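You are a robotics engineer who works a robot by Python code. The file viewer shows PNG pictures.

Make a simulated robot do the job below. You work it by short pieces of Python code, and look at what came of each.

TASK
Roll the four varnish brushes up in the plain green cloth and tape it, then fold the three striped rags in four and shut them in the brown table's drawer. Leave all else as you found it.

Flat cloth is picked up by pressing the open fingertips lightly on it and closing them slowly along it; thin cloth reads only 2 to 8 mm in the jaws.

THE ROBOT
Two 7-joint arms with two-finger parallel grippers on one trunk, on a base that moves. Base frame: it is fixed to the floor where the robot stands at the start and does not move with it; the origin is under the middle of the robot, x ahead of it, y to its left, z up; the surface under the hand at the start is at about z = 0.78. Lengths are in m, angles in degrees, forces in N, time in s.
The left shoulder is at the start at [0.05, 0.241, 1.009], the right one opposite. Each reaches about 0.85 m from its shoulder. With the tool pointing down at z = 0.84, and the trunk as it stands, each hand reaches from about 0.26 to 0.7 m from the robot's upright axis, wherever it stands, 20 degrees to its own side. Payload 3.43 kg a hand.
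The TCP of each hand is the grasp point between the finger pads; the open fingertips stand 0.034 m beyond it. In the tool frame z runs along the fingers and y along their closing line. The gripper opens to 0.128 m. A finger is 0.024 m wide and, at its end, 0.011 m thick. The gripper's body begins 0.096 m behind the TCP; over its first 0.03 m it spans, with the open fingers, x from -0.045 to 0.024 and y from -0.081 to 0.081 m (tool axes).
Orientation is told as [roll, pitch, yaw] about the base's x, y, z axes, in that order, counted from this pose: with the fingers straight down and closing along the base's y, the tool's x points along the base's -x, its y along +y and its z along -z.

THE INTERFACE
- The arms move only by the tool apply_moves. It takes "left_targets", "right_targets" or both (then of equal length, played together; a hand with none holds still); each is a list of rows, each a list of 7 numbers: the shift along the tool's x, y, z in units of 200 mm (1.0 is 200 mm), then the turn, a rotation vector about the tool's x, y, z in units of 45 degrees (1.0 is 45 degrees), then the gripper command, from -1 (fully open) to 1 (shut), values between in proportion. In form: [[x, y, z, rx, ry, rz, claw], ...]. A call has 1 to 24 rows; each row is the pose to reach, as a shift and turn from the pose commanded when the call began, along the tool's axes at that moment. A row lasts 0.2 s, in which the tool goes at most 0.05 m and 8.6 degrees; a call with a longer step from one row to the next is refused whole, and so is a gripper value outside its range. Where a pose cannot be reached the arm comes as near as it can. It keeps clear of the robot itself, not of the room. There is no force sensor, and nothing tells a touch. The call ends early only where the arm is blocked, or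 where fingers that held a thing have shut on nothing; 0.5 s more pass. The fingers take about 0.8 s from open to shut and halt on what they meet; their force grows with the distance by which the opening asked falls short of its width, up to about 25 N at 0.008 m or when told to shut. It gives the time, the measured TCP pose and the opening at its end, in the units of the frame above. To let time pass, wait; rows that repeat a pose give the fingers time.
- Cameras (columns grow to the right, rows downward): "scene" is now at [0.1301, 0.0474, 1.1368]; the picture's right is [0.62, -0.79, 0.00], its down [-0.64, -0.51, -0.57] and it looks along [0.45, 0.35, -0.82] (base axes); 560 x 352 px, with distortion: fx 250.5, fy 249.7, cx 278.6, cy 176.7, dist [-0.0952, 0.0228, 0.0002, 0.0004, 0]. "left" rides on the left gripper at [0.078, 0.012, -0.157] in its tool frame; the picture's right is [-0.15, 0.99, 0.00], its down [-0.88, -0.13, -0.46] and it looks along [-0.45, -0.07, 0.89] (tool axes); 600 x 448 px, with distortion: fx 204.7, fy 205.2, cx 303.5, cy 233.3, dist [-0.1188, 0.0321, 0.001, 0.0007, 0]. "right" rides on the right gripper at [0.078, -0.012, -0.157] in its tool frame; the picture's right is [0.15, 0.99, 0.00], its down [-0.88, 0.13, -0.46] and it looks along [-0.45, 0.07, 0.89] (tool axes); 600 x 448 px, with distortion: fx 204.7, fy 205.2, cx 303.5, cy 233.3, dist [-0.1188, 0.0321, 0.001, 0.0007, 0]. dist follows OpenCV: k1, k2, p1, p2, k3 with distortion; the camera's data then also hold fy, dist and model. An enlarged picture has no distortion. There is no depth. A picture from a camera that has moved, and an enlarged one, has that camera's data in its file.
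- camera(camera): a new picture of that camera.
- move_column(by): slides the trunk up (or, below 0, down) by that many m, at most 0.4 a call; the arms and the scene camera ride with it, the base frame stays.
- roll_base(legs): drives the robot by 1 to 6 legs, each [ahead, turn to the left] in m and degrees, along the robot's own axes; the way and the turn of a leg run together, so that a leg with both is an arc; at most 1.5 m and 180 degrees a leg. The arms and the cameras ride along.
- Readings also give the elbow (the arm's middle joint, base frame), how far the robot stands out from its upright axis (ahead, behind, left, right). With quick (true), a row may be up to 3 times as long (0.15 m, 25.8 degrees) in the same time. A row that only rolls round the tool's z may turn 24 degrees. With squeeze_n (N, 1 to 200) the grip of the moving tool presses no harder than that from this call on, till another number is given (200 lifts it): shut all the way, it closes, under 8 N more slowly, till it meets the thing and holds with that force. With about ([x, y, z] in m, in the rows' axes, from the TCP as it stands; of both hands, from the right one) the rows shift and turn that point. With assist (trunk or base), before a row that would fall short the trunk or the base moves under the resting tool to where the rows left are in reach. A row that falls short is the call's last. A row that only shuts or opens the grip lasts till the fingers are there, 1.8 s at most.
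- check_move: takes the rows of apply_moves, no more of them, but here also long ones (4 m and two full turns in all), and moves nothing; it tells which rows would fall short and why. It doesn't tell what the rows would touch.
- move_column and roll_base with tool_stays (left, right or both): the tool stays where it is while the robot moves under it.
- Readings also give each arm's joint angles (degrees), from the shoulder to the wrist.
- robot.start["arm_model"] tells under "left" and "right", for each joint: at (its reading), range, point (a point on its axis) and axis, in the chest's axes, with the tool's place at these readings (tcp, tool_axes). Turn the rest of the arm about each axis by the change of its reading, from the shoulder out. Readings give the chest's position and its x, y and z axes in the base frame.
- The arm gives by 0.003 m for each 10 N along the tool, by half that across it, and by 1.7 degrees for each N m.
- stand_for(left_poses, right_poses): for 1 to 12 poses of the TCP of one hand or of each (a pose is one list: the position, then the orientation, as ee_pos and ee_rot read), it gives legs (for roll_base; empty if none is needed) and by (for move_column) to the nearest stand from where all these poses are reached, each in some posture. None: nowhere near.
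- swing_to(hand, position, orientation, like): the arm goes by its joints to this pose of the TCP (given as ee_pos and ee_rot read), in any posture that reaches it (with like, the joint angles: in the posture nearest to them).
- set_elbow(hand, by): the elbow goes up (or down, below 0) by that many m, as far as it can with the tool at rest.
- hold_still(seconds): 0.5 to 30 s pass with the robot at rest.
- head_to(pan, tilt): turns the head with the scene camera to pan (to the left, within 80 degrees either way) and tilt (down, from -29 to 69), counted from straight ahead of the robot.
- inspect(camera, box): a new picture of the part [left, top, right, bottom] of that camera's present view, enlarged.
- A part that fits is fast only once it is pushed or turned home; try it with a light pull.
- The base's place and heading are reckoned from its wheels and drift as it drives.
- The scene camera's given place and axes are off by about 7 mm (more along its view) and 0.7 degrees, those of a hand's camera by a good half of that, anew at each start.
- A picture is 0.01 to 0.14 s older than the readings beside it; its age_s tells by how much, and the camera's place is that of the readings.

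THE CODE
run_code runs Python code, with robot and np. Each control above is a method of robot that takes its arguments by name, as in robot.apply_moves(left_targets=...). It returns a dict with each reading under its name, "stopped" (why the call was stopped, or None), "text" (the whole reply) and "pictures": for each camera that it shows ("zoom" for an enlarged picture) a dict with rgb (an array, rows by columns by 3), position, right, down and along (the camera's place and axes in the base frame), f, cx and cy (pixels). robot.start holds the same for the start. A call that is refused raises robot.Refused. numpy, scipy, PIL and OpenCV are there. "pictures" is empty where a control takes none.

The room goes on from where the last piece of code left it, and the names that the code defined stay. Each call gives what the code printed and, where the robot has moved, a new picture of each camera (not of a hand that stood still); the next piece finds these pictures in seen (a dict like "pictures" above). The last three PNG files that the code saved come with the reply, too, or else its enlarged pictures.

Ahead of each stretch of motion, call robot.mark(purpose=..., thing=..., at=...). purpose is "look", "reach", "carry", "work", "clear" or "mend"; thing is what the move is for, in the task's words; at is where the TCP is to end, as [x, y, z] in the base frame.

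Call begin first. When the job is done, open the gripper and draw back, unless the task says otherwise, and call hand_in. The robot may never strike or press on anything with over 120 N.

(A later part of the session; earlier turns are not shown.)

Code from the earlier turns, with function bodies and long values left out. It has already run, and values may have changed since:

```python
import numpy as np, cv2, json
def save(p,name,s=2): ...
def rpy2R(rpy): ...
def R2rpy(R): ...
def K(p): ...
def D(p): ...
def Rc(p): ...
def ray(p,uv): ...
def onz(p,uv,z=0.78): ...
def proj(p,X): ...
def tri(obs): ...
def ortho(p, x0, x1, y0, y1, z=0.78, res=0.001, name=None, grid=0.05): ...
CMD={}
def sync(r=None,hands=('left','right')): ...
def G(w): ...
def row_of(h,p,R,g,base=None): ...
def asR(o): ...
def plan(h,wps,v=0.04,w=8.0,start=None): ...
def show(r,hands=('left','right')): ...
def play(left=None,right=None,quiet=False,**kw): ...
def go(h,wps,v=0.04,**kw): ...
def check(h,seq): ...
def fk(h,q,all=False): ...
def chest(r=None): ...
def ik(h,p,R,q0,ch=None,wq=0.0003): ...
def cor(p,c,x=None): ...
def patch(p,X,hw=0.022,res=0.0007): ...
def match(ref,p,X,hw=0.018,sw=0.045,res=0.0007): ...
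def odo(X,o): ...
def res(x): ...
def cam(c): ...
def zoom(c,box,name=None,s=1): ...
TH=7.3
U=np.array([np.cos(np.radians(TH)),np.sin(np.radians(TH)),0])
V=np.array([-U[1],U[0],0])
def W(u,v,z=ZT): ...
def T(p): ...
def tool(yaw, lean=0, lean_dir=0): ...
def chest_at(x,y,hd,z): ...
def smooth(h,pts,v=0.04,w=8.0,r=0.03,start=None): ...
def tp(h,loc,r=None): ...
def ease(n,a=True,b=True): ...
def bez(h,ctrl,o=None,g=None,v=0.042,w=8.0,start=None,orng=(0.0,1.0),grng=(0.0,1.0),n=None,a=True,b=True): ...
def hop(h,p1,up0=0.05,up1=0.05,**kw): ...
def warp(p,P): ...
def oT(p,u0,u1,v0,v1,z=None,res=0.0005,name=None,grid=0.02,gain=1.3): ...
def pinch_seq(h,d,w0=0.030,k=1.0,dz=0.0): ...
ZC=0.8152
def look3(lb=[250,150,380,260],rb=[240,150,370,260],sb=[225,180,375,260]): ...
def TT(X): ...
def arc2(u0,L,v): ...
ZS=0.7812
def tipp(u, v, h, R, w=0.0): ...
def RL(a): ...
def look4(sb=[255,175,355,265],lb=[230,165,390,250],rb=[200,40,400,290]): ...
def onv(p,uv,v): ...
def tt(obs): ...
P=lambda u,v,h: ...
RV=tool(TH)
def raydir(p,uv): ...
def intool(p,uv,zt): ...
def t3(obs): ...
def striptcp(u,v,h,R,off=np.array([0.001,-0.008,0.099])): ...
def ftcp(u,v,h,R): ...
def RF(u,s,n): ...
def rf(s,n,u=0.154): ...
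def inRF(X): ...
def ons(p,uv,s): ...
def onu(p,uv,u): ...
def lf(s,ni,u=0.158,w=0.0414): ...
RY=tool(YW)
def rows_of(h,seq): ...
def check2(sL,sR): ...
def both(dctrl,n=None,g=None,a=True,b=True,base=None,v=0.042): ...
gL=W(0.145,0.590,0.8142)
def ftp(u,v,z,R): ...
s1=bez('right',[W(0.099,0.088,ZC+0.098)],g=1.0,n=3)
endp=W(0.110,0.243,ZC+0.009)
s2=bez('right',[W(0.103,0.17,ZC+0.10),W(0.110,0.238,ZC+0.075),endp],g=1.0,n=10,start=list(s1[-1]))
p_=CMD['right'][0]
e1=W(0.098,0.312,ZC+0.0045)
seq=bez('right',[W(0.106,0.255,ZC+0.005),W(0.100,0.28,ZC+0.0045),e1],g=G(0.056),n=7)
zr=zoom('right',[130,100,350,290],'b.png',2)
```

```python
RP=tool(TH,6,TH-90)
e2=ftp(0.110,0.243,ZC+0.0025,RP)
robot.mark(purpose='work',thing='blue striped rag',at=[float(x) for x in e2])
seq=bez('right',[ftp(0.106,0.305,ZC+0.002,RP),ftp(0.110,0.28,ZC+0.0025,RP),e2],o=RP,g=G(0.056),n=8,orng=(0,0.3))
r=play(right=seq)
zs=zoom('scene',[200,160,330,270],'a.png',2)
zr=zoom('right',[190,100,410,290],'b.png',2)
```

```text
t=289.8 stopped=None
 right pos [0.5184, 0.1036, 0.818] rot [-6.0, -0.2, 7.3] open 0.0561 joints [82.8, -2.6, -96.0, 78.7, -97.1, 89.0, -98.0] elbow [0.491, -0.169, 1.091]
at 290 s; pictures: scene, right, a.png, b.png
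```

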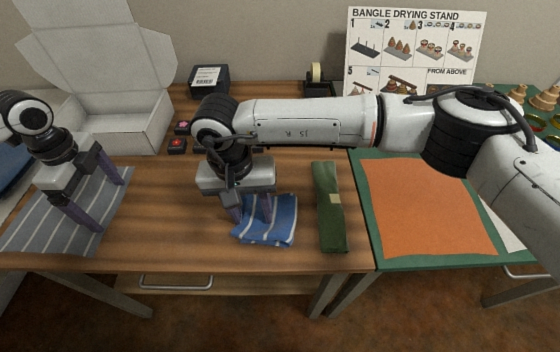

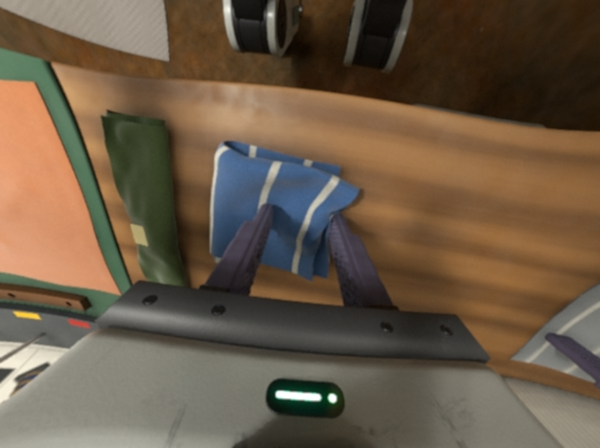

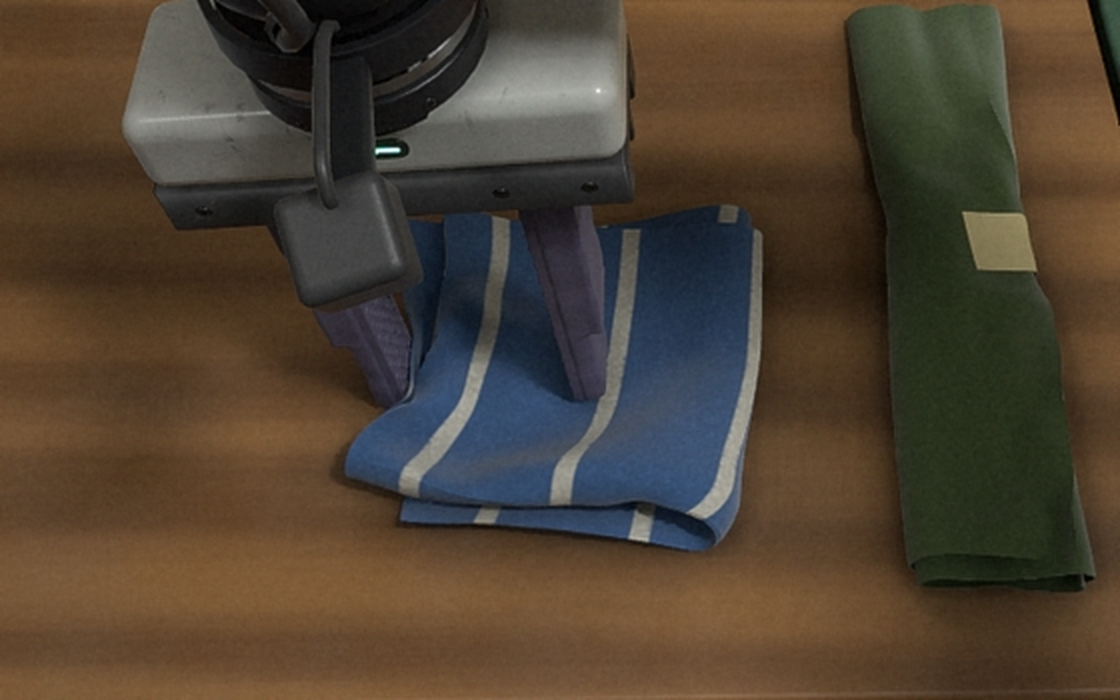

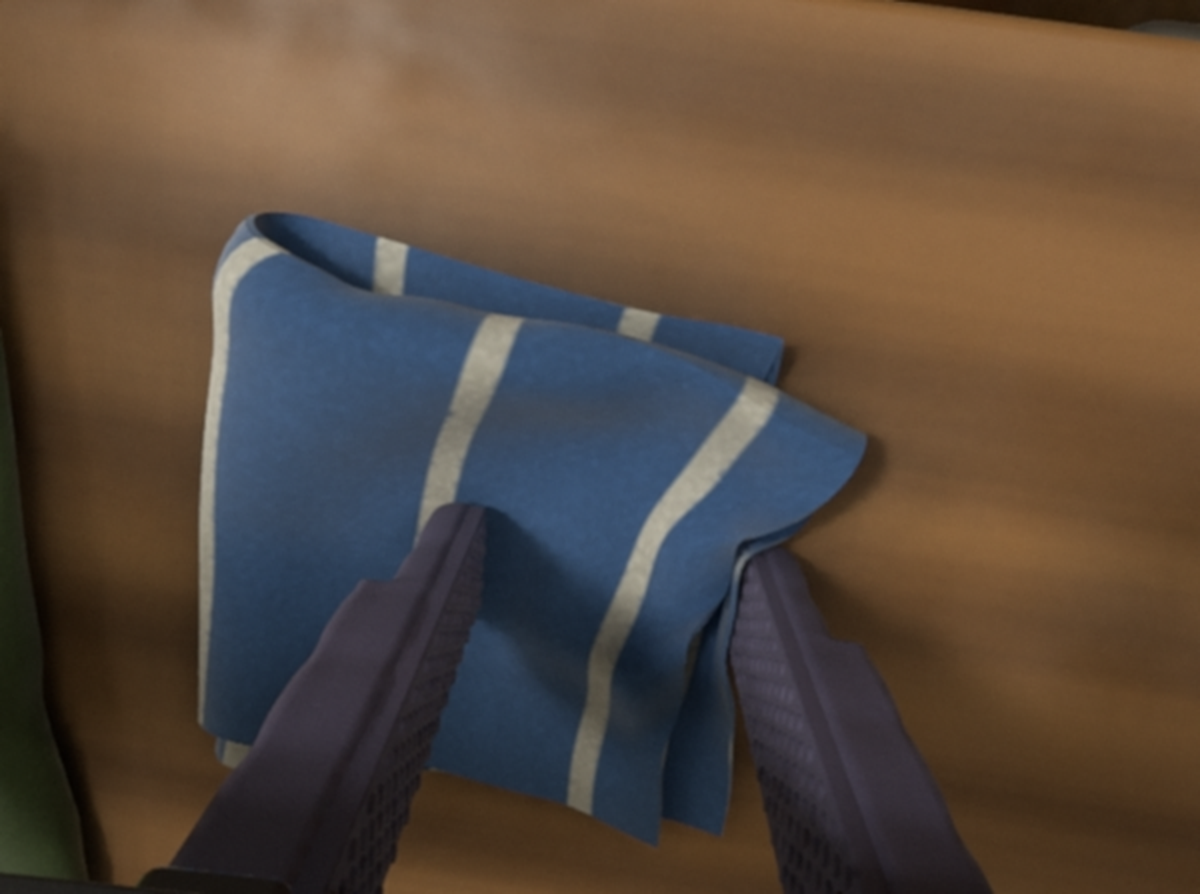

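```python
p_=CMD['right'][0]
wt=W(0.140,0.135,ZC+0.07)
sR=bez('right',[p_+0.035*V+np.array([0,0,0.02]),p_+0.0*V+np.array([0,0,0.09]),wt],o=RY,g=G(0.03),orng=(0.2,1.0),grng=(0.4,0.9))
gE=gL-0.263*V
robot.mark(purpose='carry',thing='grey striped rag',at=[float(x) for x in gE])
sL=bez('left',[gE],g=G(0.118),n=15)
n=max(len(sR)+2,len(sL))
sL=[tuple(CMD['left'])]*(n-len(sL))+sL; sR=sR+[sR[-1]]*(n-len(sR))
print(n,[int(1e3*(T(a[0])[1]-T(b[0])[1])) for a,b in zip(sL,sR)])
r=play(left=sL,right=sR)
zs=zoom('scene',[90,140,330,280],'a.png',2)
cl=cam('left'); oT(cl,0.0,0.32,0.24,0.60,z=ZS,name='b.png')
```

```text
20 [339, 334, 331, 330, 333, 329, 325, 319, 312, 304, 294, 284, 273, 261, 249, 237, 225, 214, 201, 191]
t=294.4 stopped=None
 left pos [0.542, 0.1875, 0.8159] rot [0.1, 0.2, -82.9] open 0.1180 joints [81.9, 35.0, -94.1, 100.3, 81.7, -82.7, -24.1] elbow [0.371, 0.431, 1.093]
 right pos [0.5623, -0.0029, 0.8856] rot [0.1, 0.0, -82.6] open 0.0311 joints [85.4, 21.0, -86.2, 95.2, -94.2, 92.5, -16.3] elbow [0.496, -0.296, 1.11]
at 294 s; pictures: scene, right, left, a.png, b.png
```

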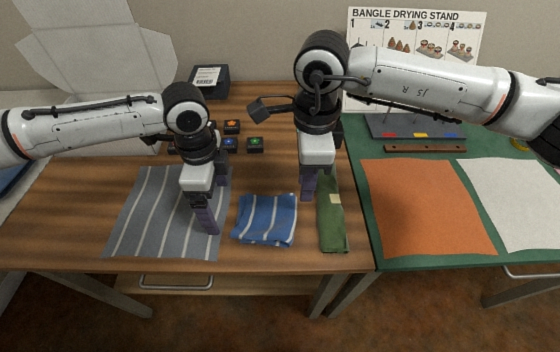

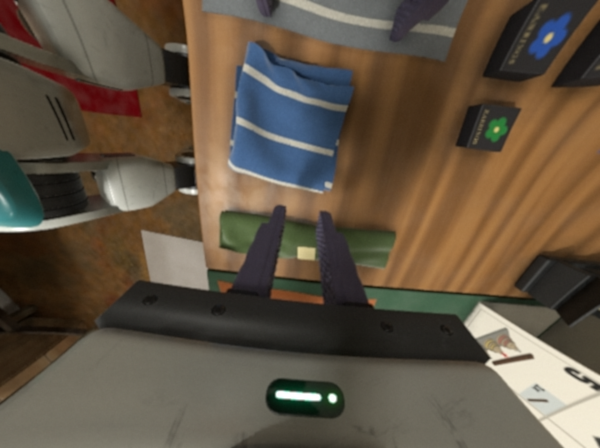

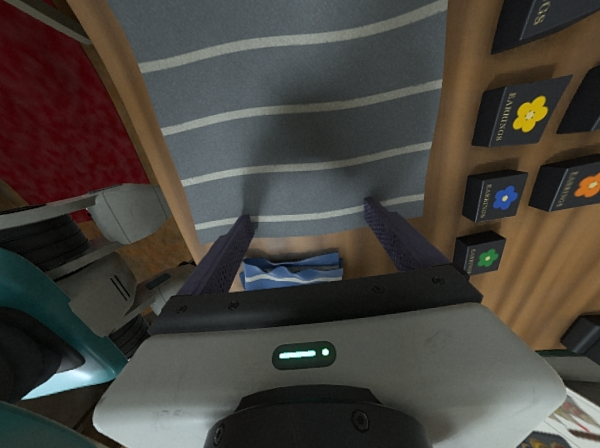

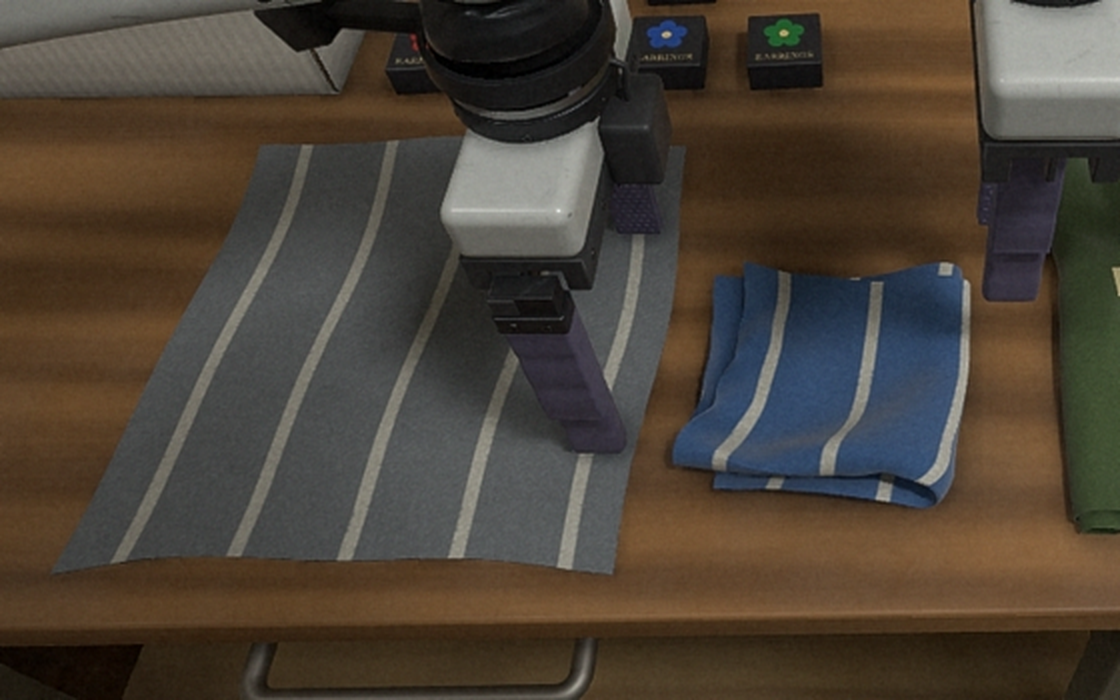

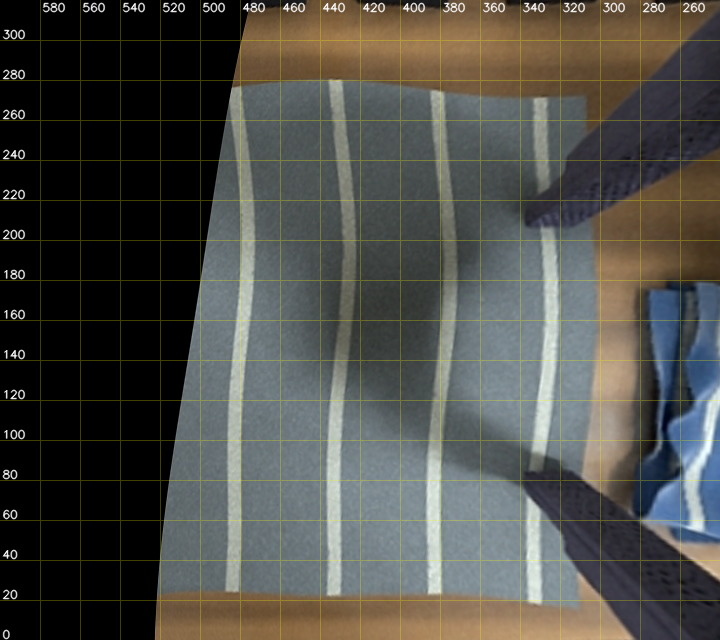

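```python
qL=W(0.1497,0.532,0.8130); qR=W(0.1448,0.321,0.8130)
for name,ex in [('toward',[(0,0,0.03),(0,0,0),(0,0,0.07),(0.03,0,0.13),(-0.02,0,0.09),(-0.07,0,0.04),(-0.10,0,0.006)]),
                ('away',[(0,0,0.03),(0,0,0),(0,0,0.07),(-0.07,0,0.13),(-0.02,0,0.09),(0.03,0,0.04),(0.06,0,0.006)])]:
    eL=[(qL+a*U+b*V+np.array([0,0,c_]),RY,1) for a,b,c_ in ex]; eR=[(qR+a*U+b*V+np.array([0,0,c_]),RY,1) for a,b,c_ in ex]
    print(name); check2(eL,eR)
```

```text
toward
every row is in reach
away
right hand would fall short: row 7 (row 7: the arm would meet the robot's body; short by 0.044 m and 0.0 degrees; no clear posture reaches the last pose from here; it does with the base 0.2 m ahead and 0.0 to the left; it does with the tool turned by [15.0, 2.0, 0.0] degrees about the base axes; with assist the robot looks for a place from which the rows are in reach)
at 294 s; pictures: scene
```

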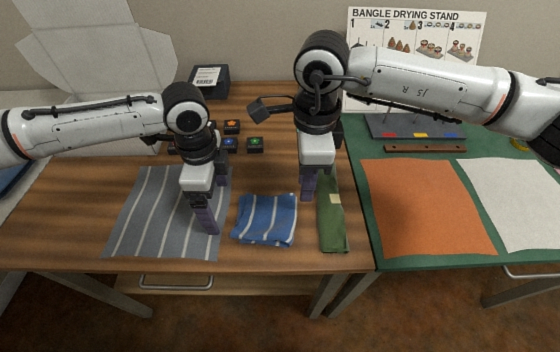

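```python
robot.mark(purpose='reach',thing='grey striped rag',at=[float(x) for x in qL])
sL=bez('left',[CMD['left'][0]+np.array([0,0,0.05]),qL+np.array([0,0,0.05]),qL+np.array([0,0,0.025]),qL],g=G(0.030),grng=(0.12,0.6),n=12)
sR=bez('right',[qR+np.array([0,0,0.065])-0.06*V,qR+np.array([0,0,0.04]),qR+np.array([0,0,0.02]),qR],g=G(0.030),n=11)
sR=[tuple(CMD['right'])]*(len(sL)+1-len(sR))+sR; sL=sL+[sL[-1]]
print([int(1e3*(T(a[0])[1]-T(b[0])[1])) for a,b in zip(sL,sR)])
r=play(left=sL,right=sR)
if r['stopped'] is None:
    robot.mark(purpose='work',thing='grey striped rag',at=[float(x) for x in qL])
    r=play(left=pinch_seq('left',U,0.030,k=0.0),right=pinch_seq('right',U,0.030,k=0.0))
zs=zoom('scene',[95,150,255,270],'a.png',2)
```

```text
[195, 208, 214, 220, 224, 226, 227, 227, 226, 223, 217, 211, 210]
t=298.0 stopped=None
 left pos [0.5219, 0.3923, 0.8158] rot [0.0, 0.1, -83.0] open 0.0301 joints [81.5, 62.4, -93.1, 98.6, 84.4, -80.1, -53.4] elbow [0.256, 0.521, 1.105]
 right pos [0.5432, 0.1821, 0.8157] rot [0.3, -0.1, -82.5] open 0.0299 joints [80.0, -14.8, -91.7, 56.7, -98.8, 85.5, -18.4] elbow [0.467, -0.107, 1.078]
t=301.6 stopped=None
 left pos [0.522, 0.3915, 0.8158] rot [0.0, 0.3, -83.1] open 0.0000 joints [81.6, 62.1, -93.9, 98.6, 84.1, -79.7, -53.1] elbow [0.257, 0.52, 1.108]
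 right pos [0.5435, 0.1825, 0.8157] rot [0.2, 0.1, -82.7] open 0.0021 joints [79.6, -14.8, -91.8, 56.4, -98.9, 85.1, -18.4] elbow [0.466, -0.107, 1.08]
at 302 s; pictures: scene, right, left, a.png
```

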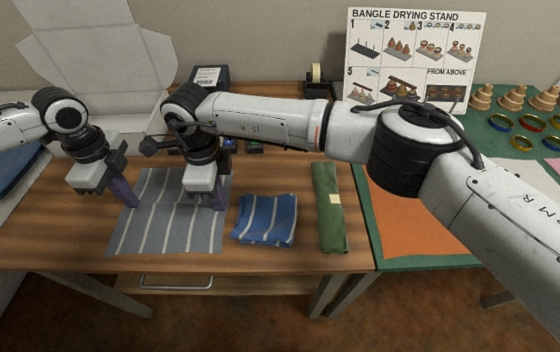

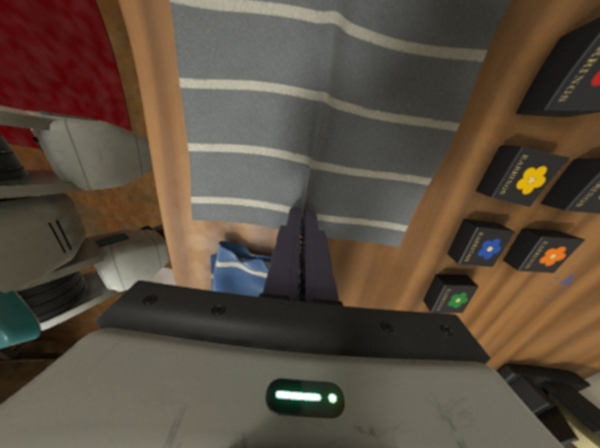

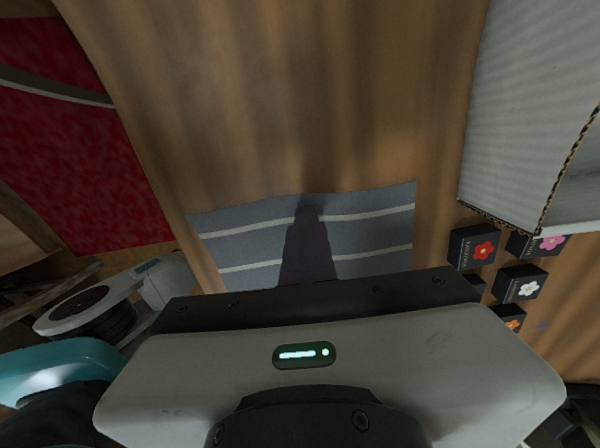

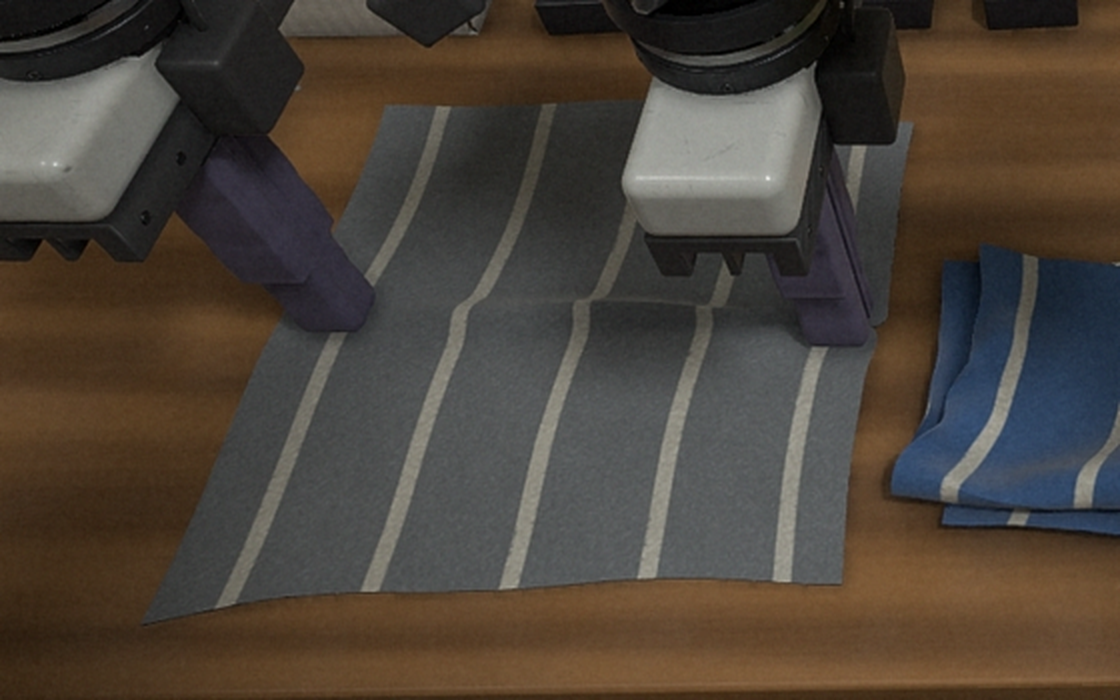

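```python
robot.mark(purpose='mend',thing='grey striped rag',at=[float(x) for x in qL])
up=qL+np.array([0,0,0.012])
sL=[(qL+np.array([0,0,0.008]),RY,1.0),(up,RY,G(0.038)),(up,RY,G(0.038))]
sR=bez('right',[qR+np.array([0,0,0.014])],g=1.0,n=3)
r=play(left=sL,right=sR)
cl=cam('left'); oT(cl,0.0,0.32,0.40,0.62,z=ZS,name='b.png')
zs=zoom('scene',[95,150,255,270],'a.png',2)
```

```text
t=302.8 stopped=None
 left pos [0.521, 0.3917, 0.8254] rot [0.0, 0.3, -83.1] open 0.0380 joints [82.5, 62.6, -93.2, 99.4, 84.6, -81.0, -53.0] elbow [0.255, 0.521, 1.111]
 right pos [0.5436, 0.1819, 0.8272] rot [0.0, 0.0, -82.8] open 0.0021 joints [80.8, -14.5, -91.1, 57.2, -98.1, 86.2, -18.0] elbow [0.468, -0.108, 1.086]
at 303 s; pictures: scene, right, left, b.png, a.png
```

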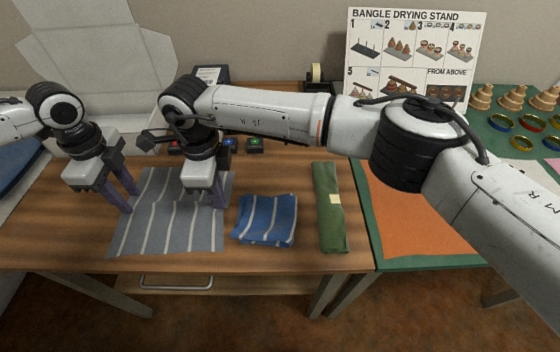

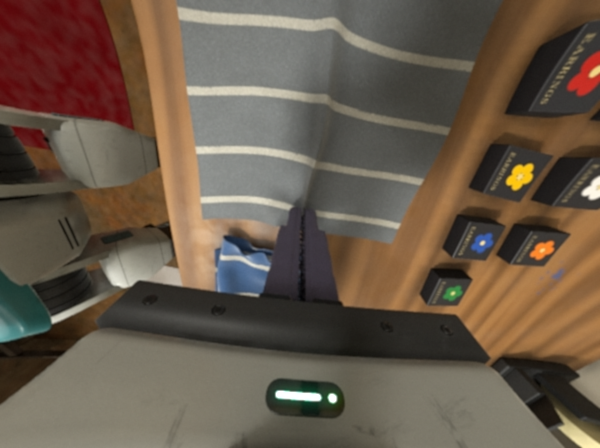

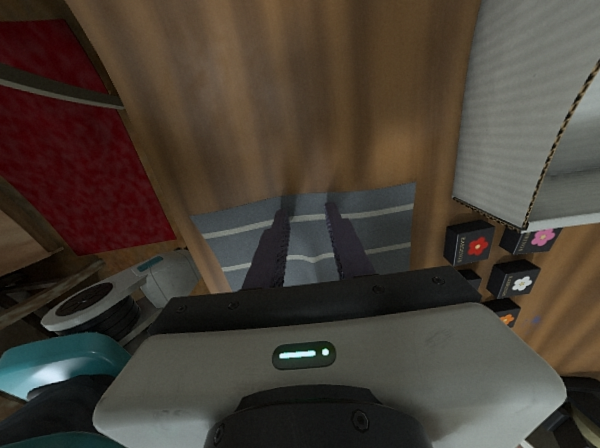

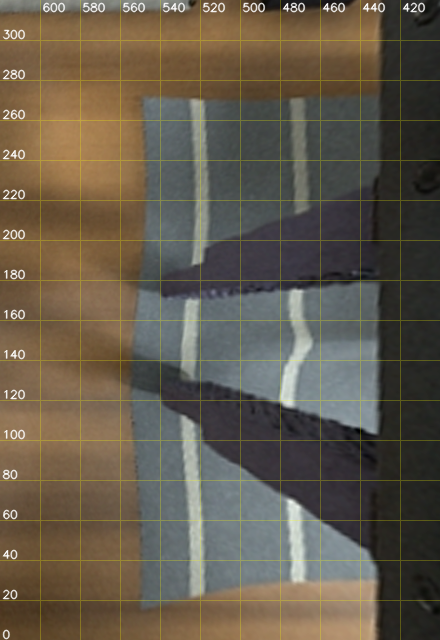

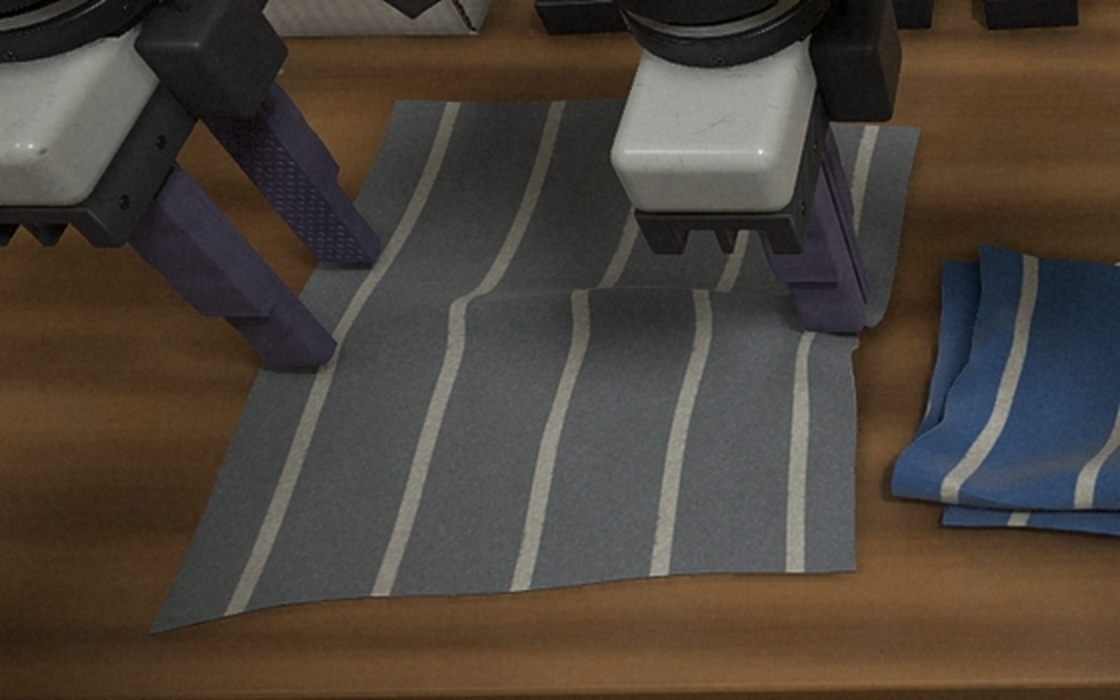

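```python
qL=W(0.147,0.514,0.8130)
sL=bez('left',[qL+np.array([0,0,0.012]),qL],g=G(0.036),n=4)
r=play(left=sL,quiet=True)
r=play(left=pinch_seq('left',U,0.036,k=0.0))
zs=zoom('scene',[95,150,255,270],'a.png',2)
```

```text
t=307.8 stopped=None
 left pos [0.5217, 0.3735, 0.8156] rot [0.2, 0.1, -82.8] open 0.0023 joints [81.0, 60.9, -93.2, 100.4, 83.5, -79.9, -49.8] elbow [0.263, 0.517, 1.106]
at 308 s; pictures: scene, left, a.png
```

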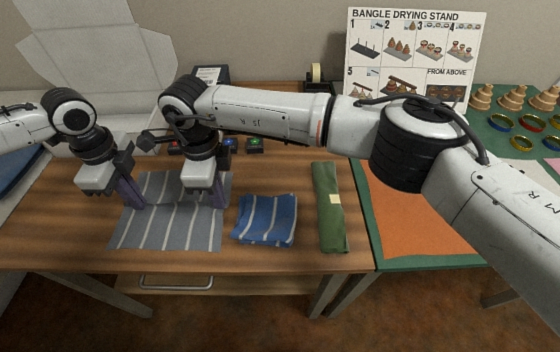

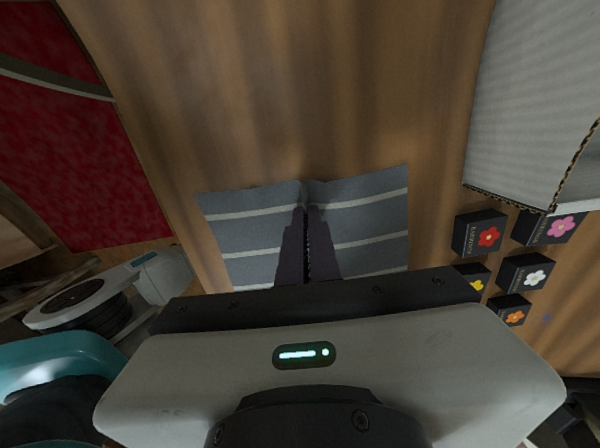

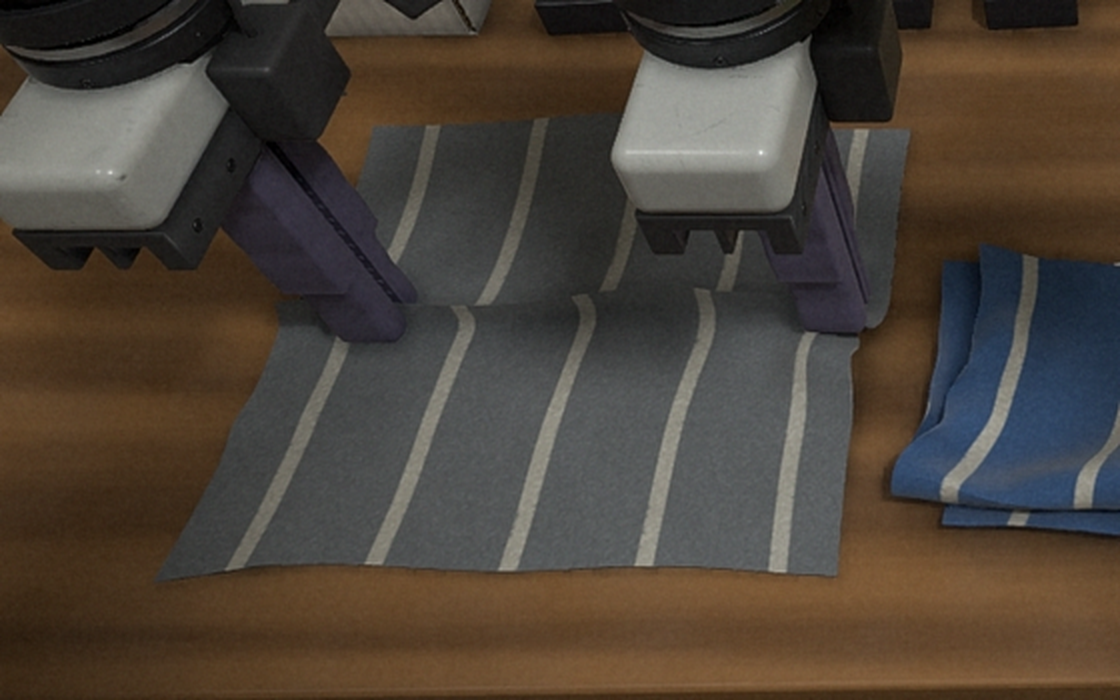

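```python
base={'left':qL+np.array([0,0,-0.002]),'right':qR}
robot.mark(purpose='work',thing='grey striped rag',at=[float(x) for x in qL+0.03*U+np.array([0,0,0.128])])
sL,sR=both([(0,0,0.06),(0.003,0,0.125),(0.028,0,0.130)],n=10,g=1.0,base=base)
r=play(left=sL,right=sR)
zs=zoom('scene',[70,110,270,270],'a.png',2)
```

```text
t=310.4 stopped=None
 left pos [0.5485, 0.3765, 0.9418] rot [0.0, 0.2, -82.8] open 0.0023 joints [93.4, 57.5, -86.7, 94.8, 92.2, -96.2, -52.5] elbow [0.281, 0.5091, 1.145]
 right pos [0.5716, 0.1854, 0.9434] rot [0.0, 0.0, -82.8] open 0.0021 joints [92.7, -17.4, -83.6, 48.1, -91.8, 95.9, -24.4] elbow [0.464, -0.094, 1.149]
at 311 s; pictures: scene, right, left, a.png
```

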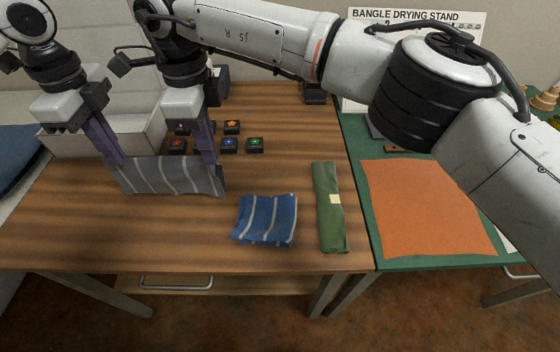

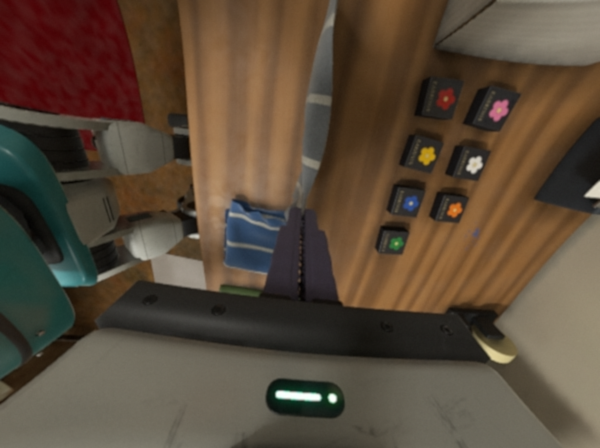

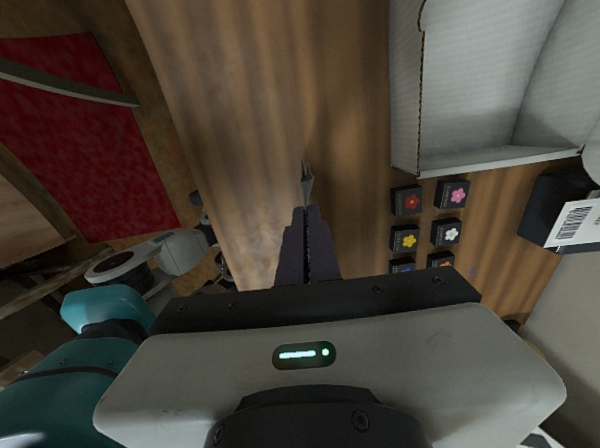

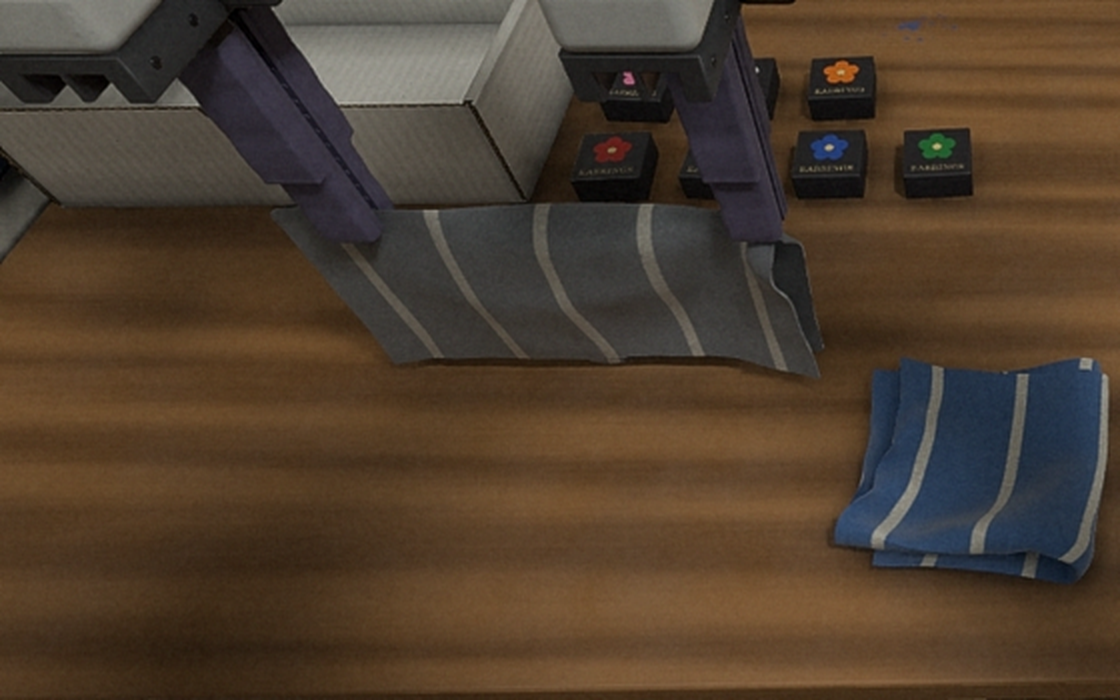

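```python
def lay(h,du,dv,zend,n=11,prof=((0.30,0.20),(0.75,0.60))):
    p0=CMD[h][0]; dz=zend-p0[2]
    ctrl=[p0+a*du*U+min(1,2*a)*dv*V+np.array([0,0,b*dz]) for a,b in prof]+[p0+du*U+dv*V+np.array([0,0,dz])]
    return bez(h,ctrl,g=1.0,n=n)
sL=lay('left',-0.128,0.004,ZC+0.004); sR=lay('right',-0.131,0.0,ZC+0.004)
for s_ in (sL,sR): s_+= [(s_[-1][0],s_[-1][1],G(0.036))]*2
robot.mark(purpose='work',thing='grey striped rag',at=[float(x) for x in sL[-1][0]])
r=play(left=sL,right=sR)
zs=zoom('scene',[70,150,270,280],'a.png',2)
cr=cam('right'); cl=cam('left')
oT(cr,0.0,0.22,0.26,0.56,z=ZS+0.002,name='b.png'); oT(cl,0.0,0.22,0.42,0.62,z=ZS+0.002,name='c.png')
```

```text
t=314.4 stopped=None
 left pos [0.4211, 0.3659, 0.8199] rot [-0.1, 0.1, -82.8] open 0.0363 joints [81.0, 76.0, -95.6, 123.0, 80.2, -79.3, -42.0] elbow [0.186, 0.543, 1.115]
 right pos [0.4413, 0.1694, 0.8194] rot [0.0, 0.1, -82.8] open 0.0361 joints [79.1, -10.4, -93.4, 82.1, -100.5, 87.0, 3.1] elbow [0.475, -0.129, 1.074]
at 314 s; pictures: scene, right, left, a.png, b.png, c.png
```

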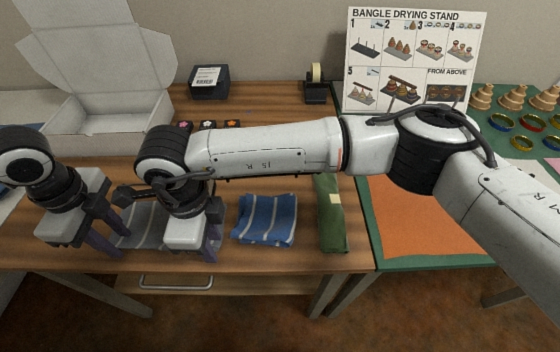

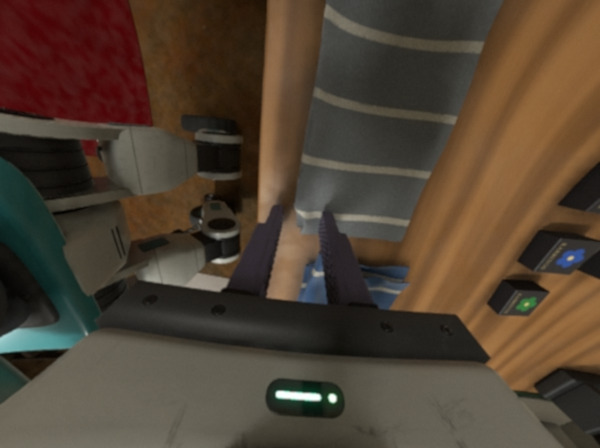

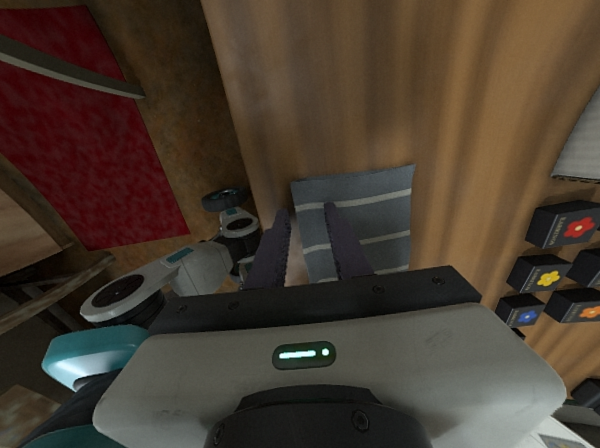

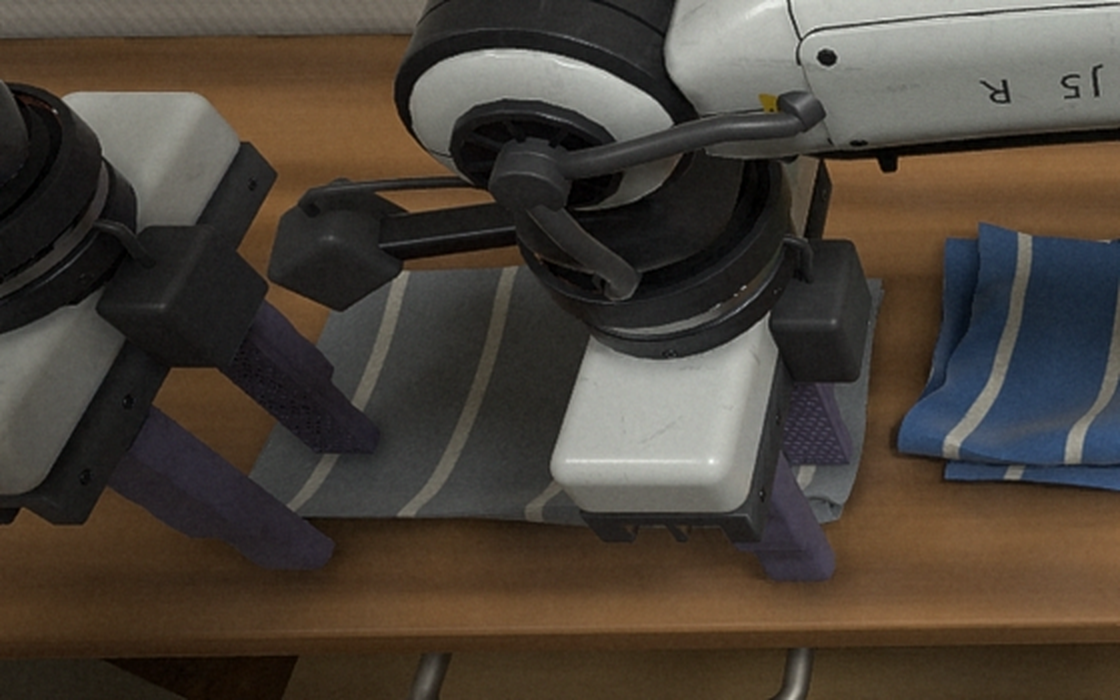

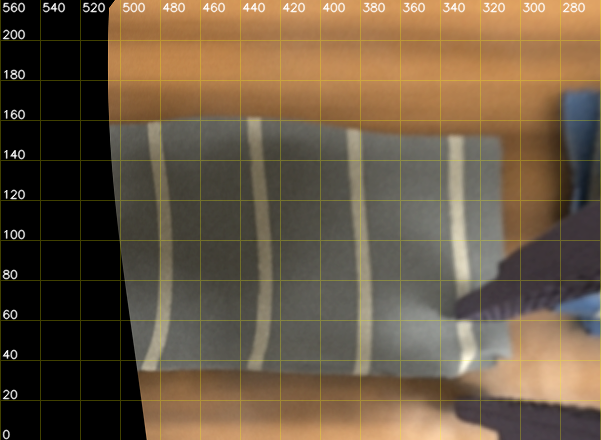

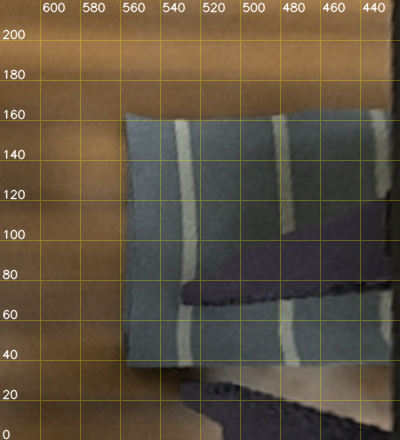

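```python
RS2=tool(TH,1.5,TH-90)
w0=0.033
qL=ftp(0.099,0.556+0.003-w0/2,0.8128,RS2)
robot.mark(purpose='reach',thing='grey striped rag',at=[float(x) for x in qL])
sL=bez('left',[CMD['left'][0]+np.array([0,0,0.055]),qL+np.array([0,0,0.05]),qL+np.array([0,0,0.03]),qL],o=RS2,g=G(w0),orng=(0.1,0.86),grng=(0.2,0.6))
pk=W(0.08,0.02,ZC+0.15)
sR=bez('right',[CMD['right'][0]+np.array([0,0,0.10]),pk],g=G(0.036),n=12)
sR=sR+[sR[-1]]*(len(sL)-len(sR))
print(len(sL),[int(1e3*(T(a[0])[1]-T(b[0])[1])) for a,b in zip(sL,sR)])
r=play(left=sL,right=sR)
z6=zoom('left',[255,170,355,245],'a.png',2)
```

```text
19 [199, 209, 230, 258, 292, 329, 367, 405, 441, 473, 500, 519, 521, 522, 523, 523, 523, 523, 523]
t=318.4 stopped=None
 left pos [0.4699, 0.3962, 0.8157] rot [-1.1, 0.0, 6.8] open 0.0331 joints [78.7, 71.7, -91.9, 109.5, 83.3, -78.7, 38.0] elbow [0.208, 0.538, 1.109]
 right pos [0.517, -0.1246, 0.9658] rot [0.1, 0.1, -82.8] open 0.0361 joints [89.7, 43.9, -76.2, 117.1, -83.9, 102.1, -16.3] elbow [0.451, -0.411, 1.136]
at 318 s; pictures: scene, right, left, a.png
```

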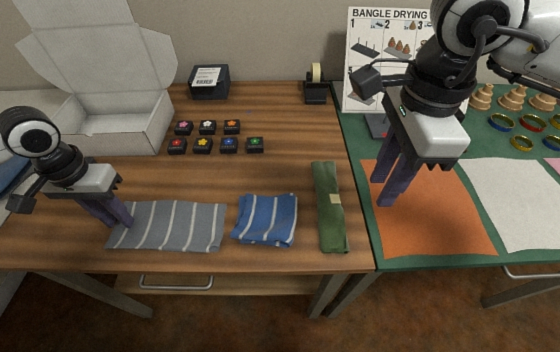

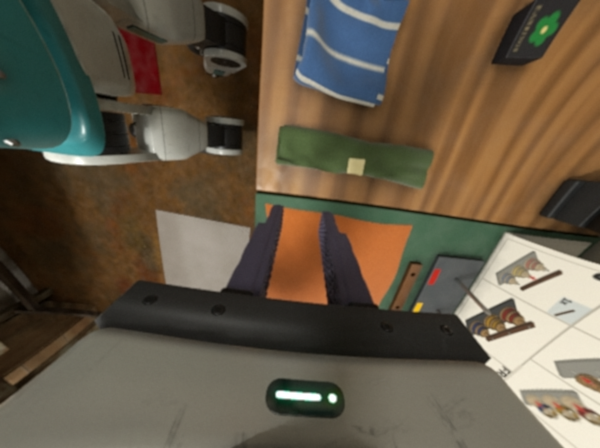

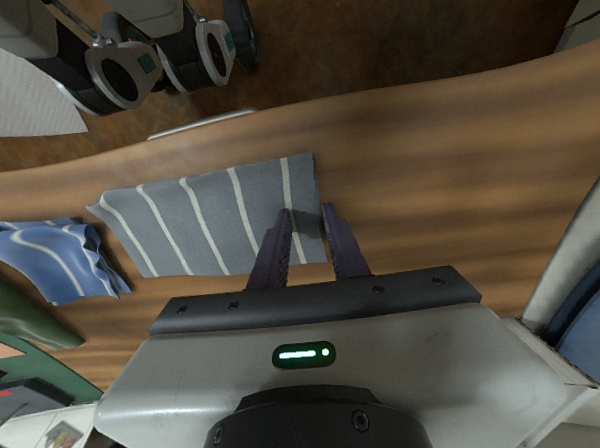

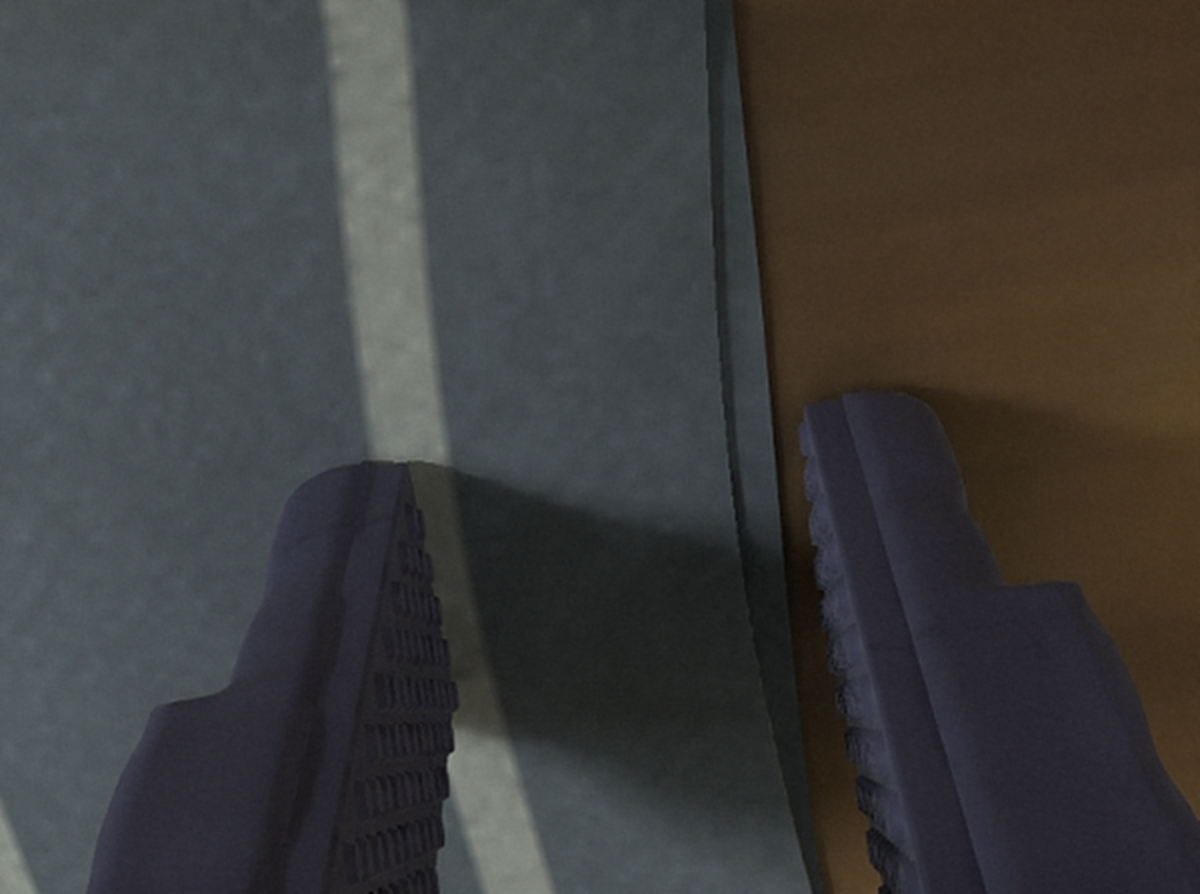

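```python
robot.mark(purpose='work',thing='grey striped rag',at=[float(x) for x in qL-V*w0/2])
r=play(left=pinch_seq('left',-V,w0,k=0.9))
zl=zoom('left',[210,120,380,250],'a.png',2)
top=W(0.099,0.855,ZC+0.10)
seq=bez('left',[W(0.099,0.55,ZC+0.06),W(0.099,0.62,ZC+0.09),top],o=RV,g=1.0)
c=check('left',seq)
```

```text
t=320.3 stopped=None
 left pos [0.4723, 0.3844, 0.816] rot [-1.1, 0.0, 7.3] open 0.0055 joints [80.7, 70.2, -94.2, 110.2, 83.3, -78.2, 40.8] elbow [0.216, 0.535, 1.112]
CHECK left every row is in reach
at 320 s; pictures: scene, left, a.png
```

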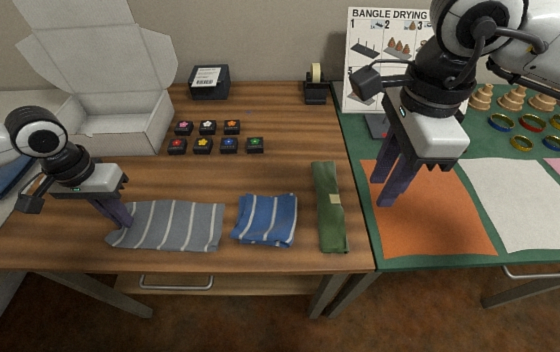

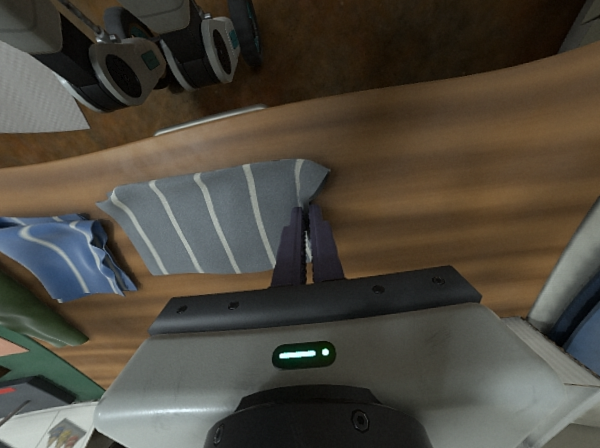

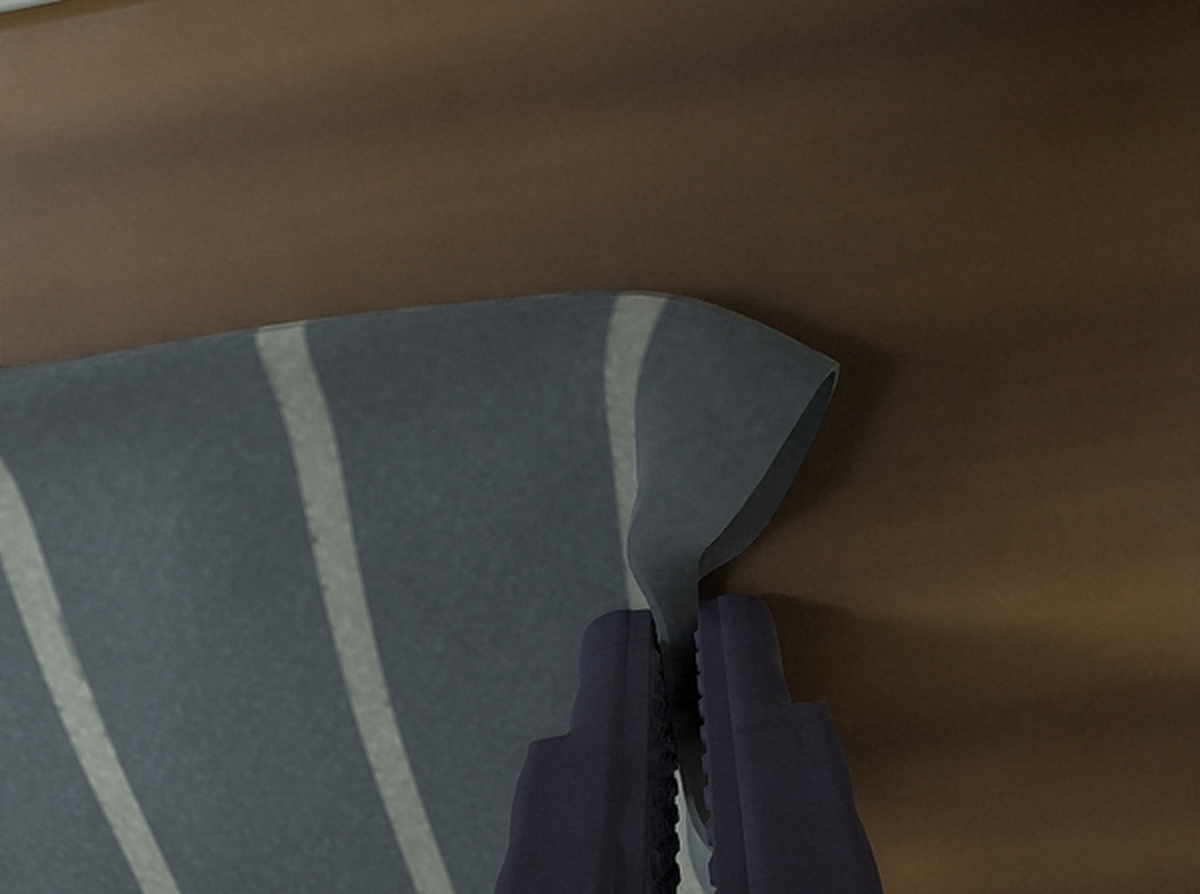

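```python
robot.mark(purpose='work',thing='grey striped rag',at=[float(x) for x in top])
r=play(left=seq)
zl=zoom('left',[150,100,390,290],'a.png',2)
oT(zl,0.0,0.22,0.60,0.90,z=ZS+0.002,name='c.png',res=0.0003)
```

```text
t=323.2 stopped=None
 left pos [0.4308, 0.7058, 0.9172] rot [0.4, 0.1, 7.0] open 0.0053 joints [88.9, 77.9, -84.0, 56.9, 86.7, -94.0, -21.3] elbow [0.177, 0.545, 1.133]
at 323 s; pictures: scene, left, a.png, c.png
```

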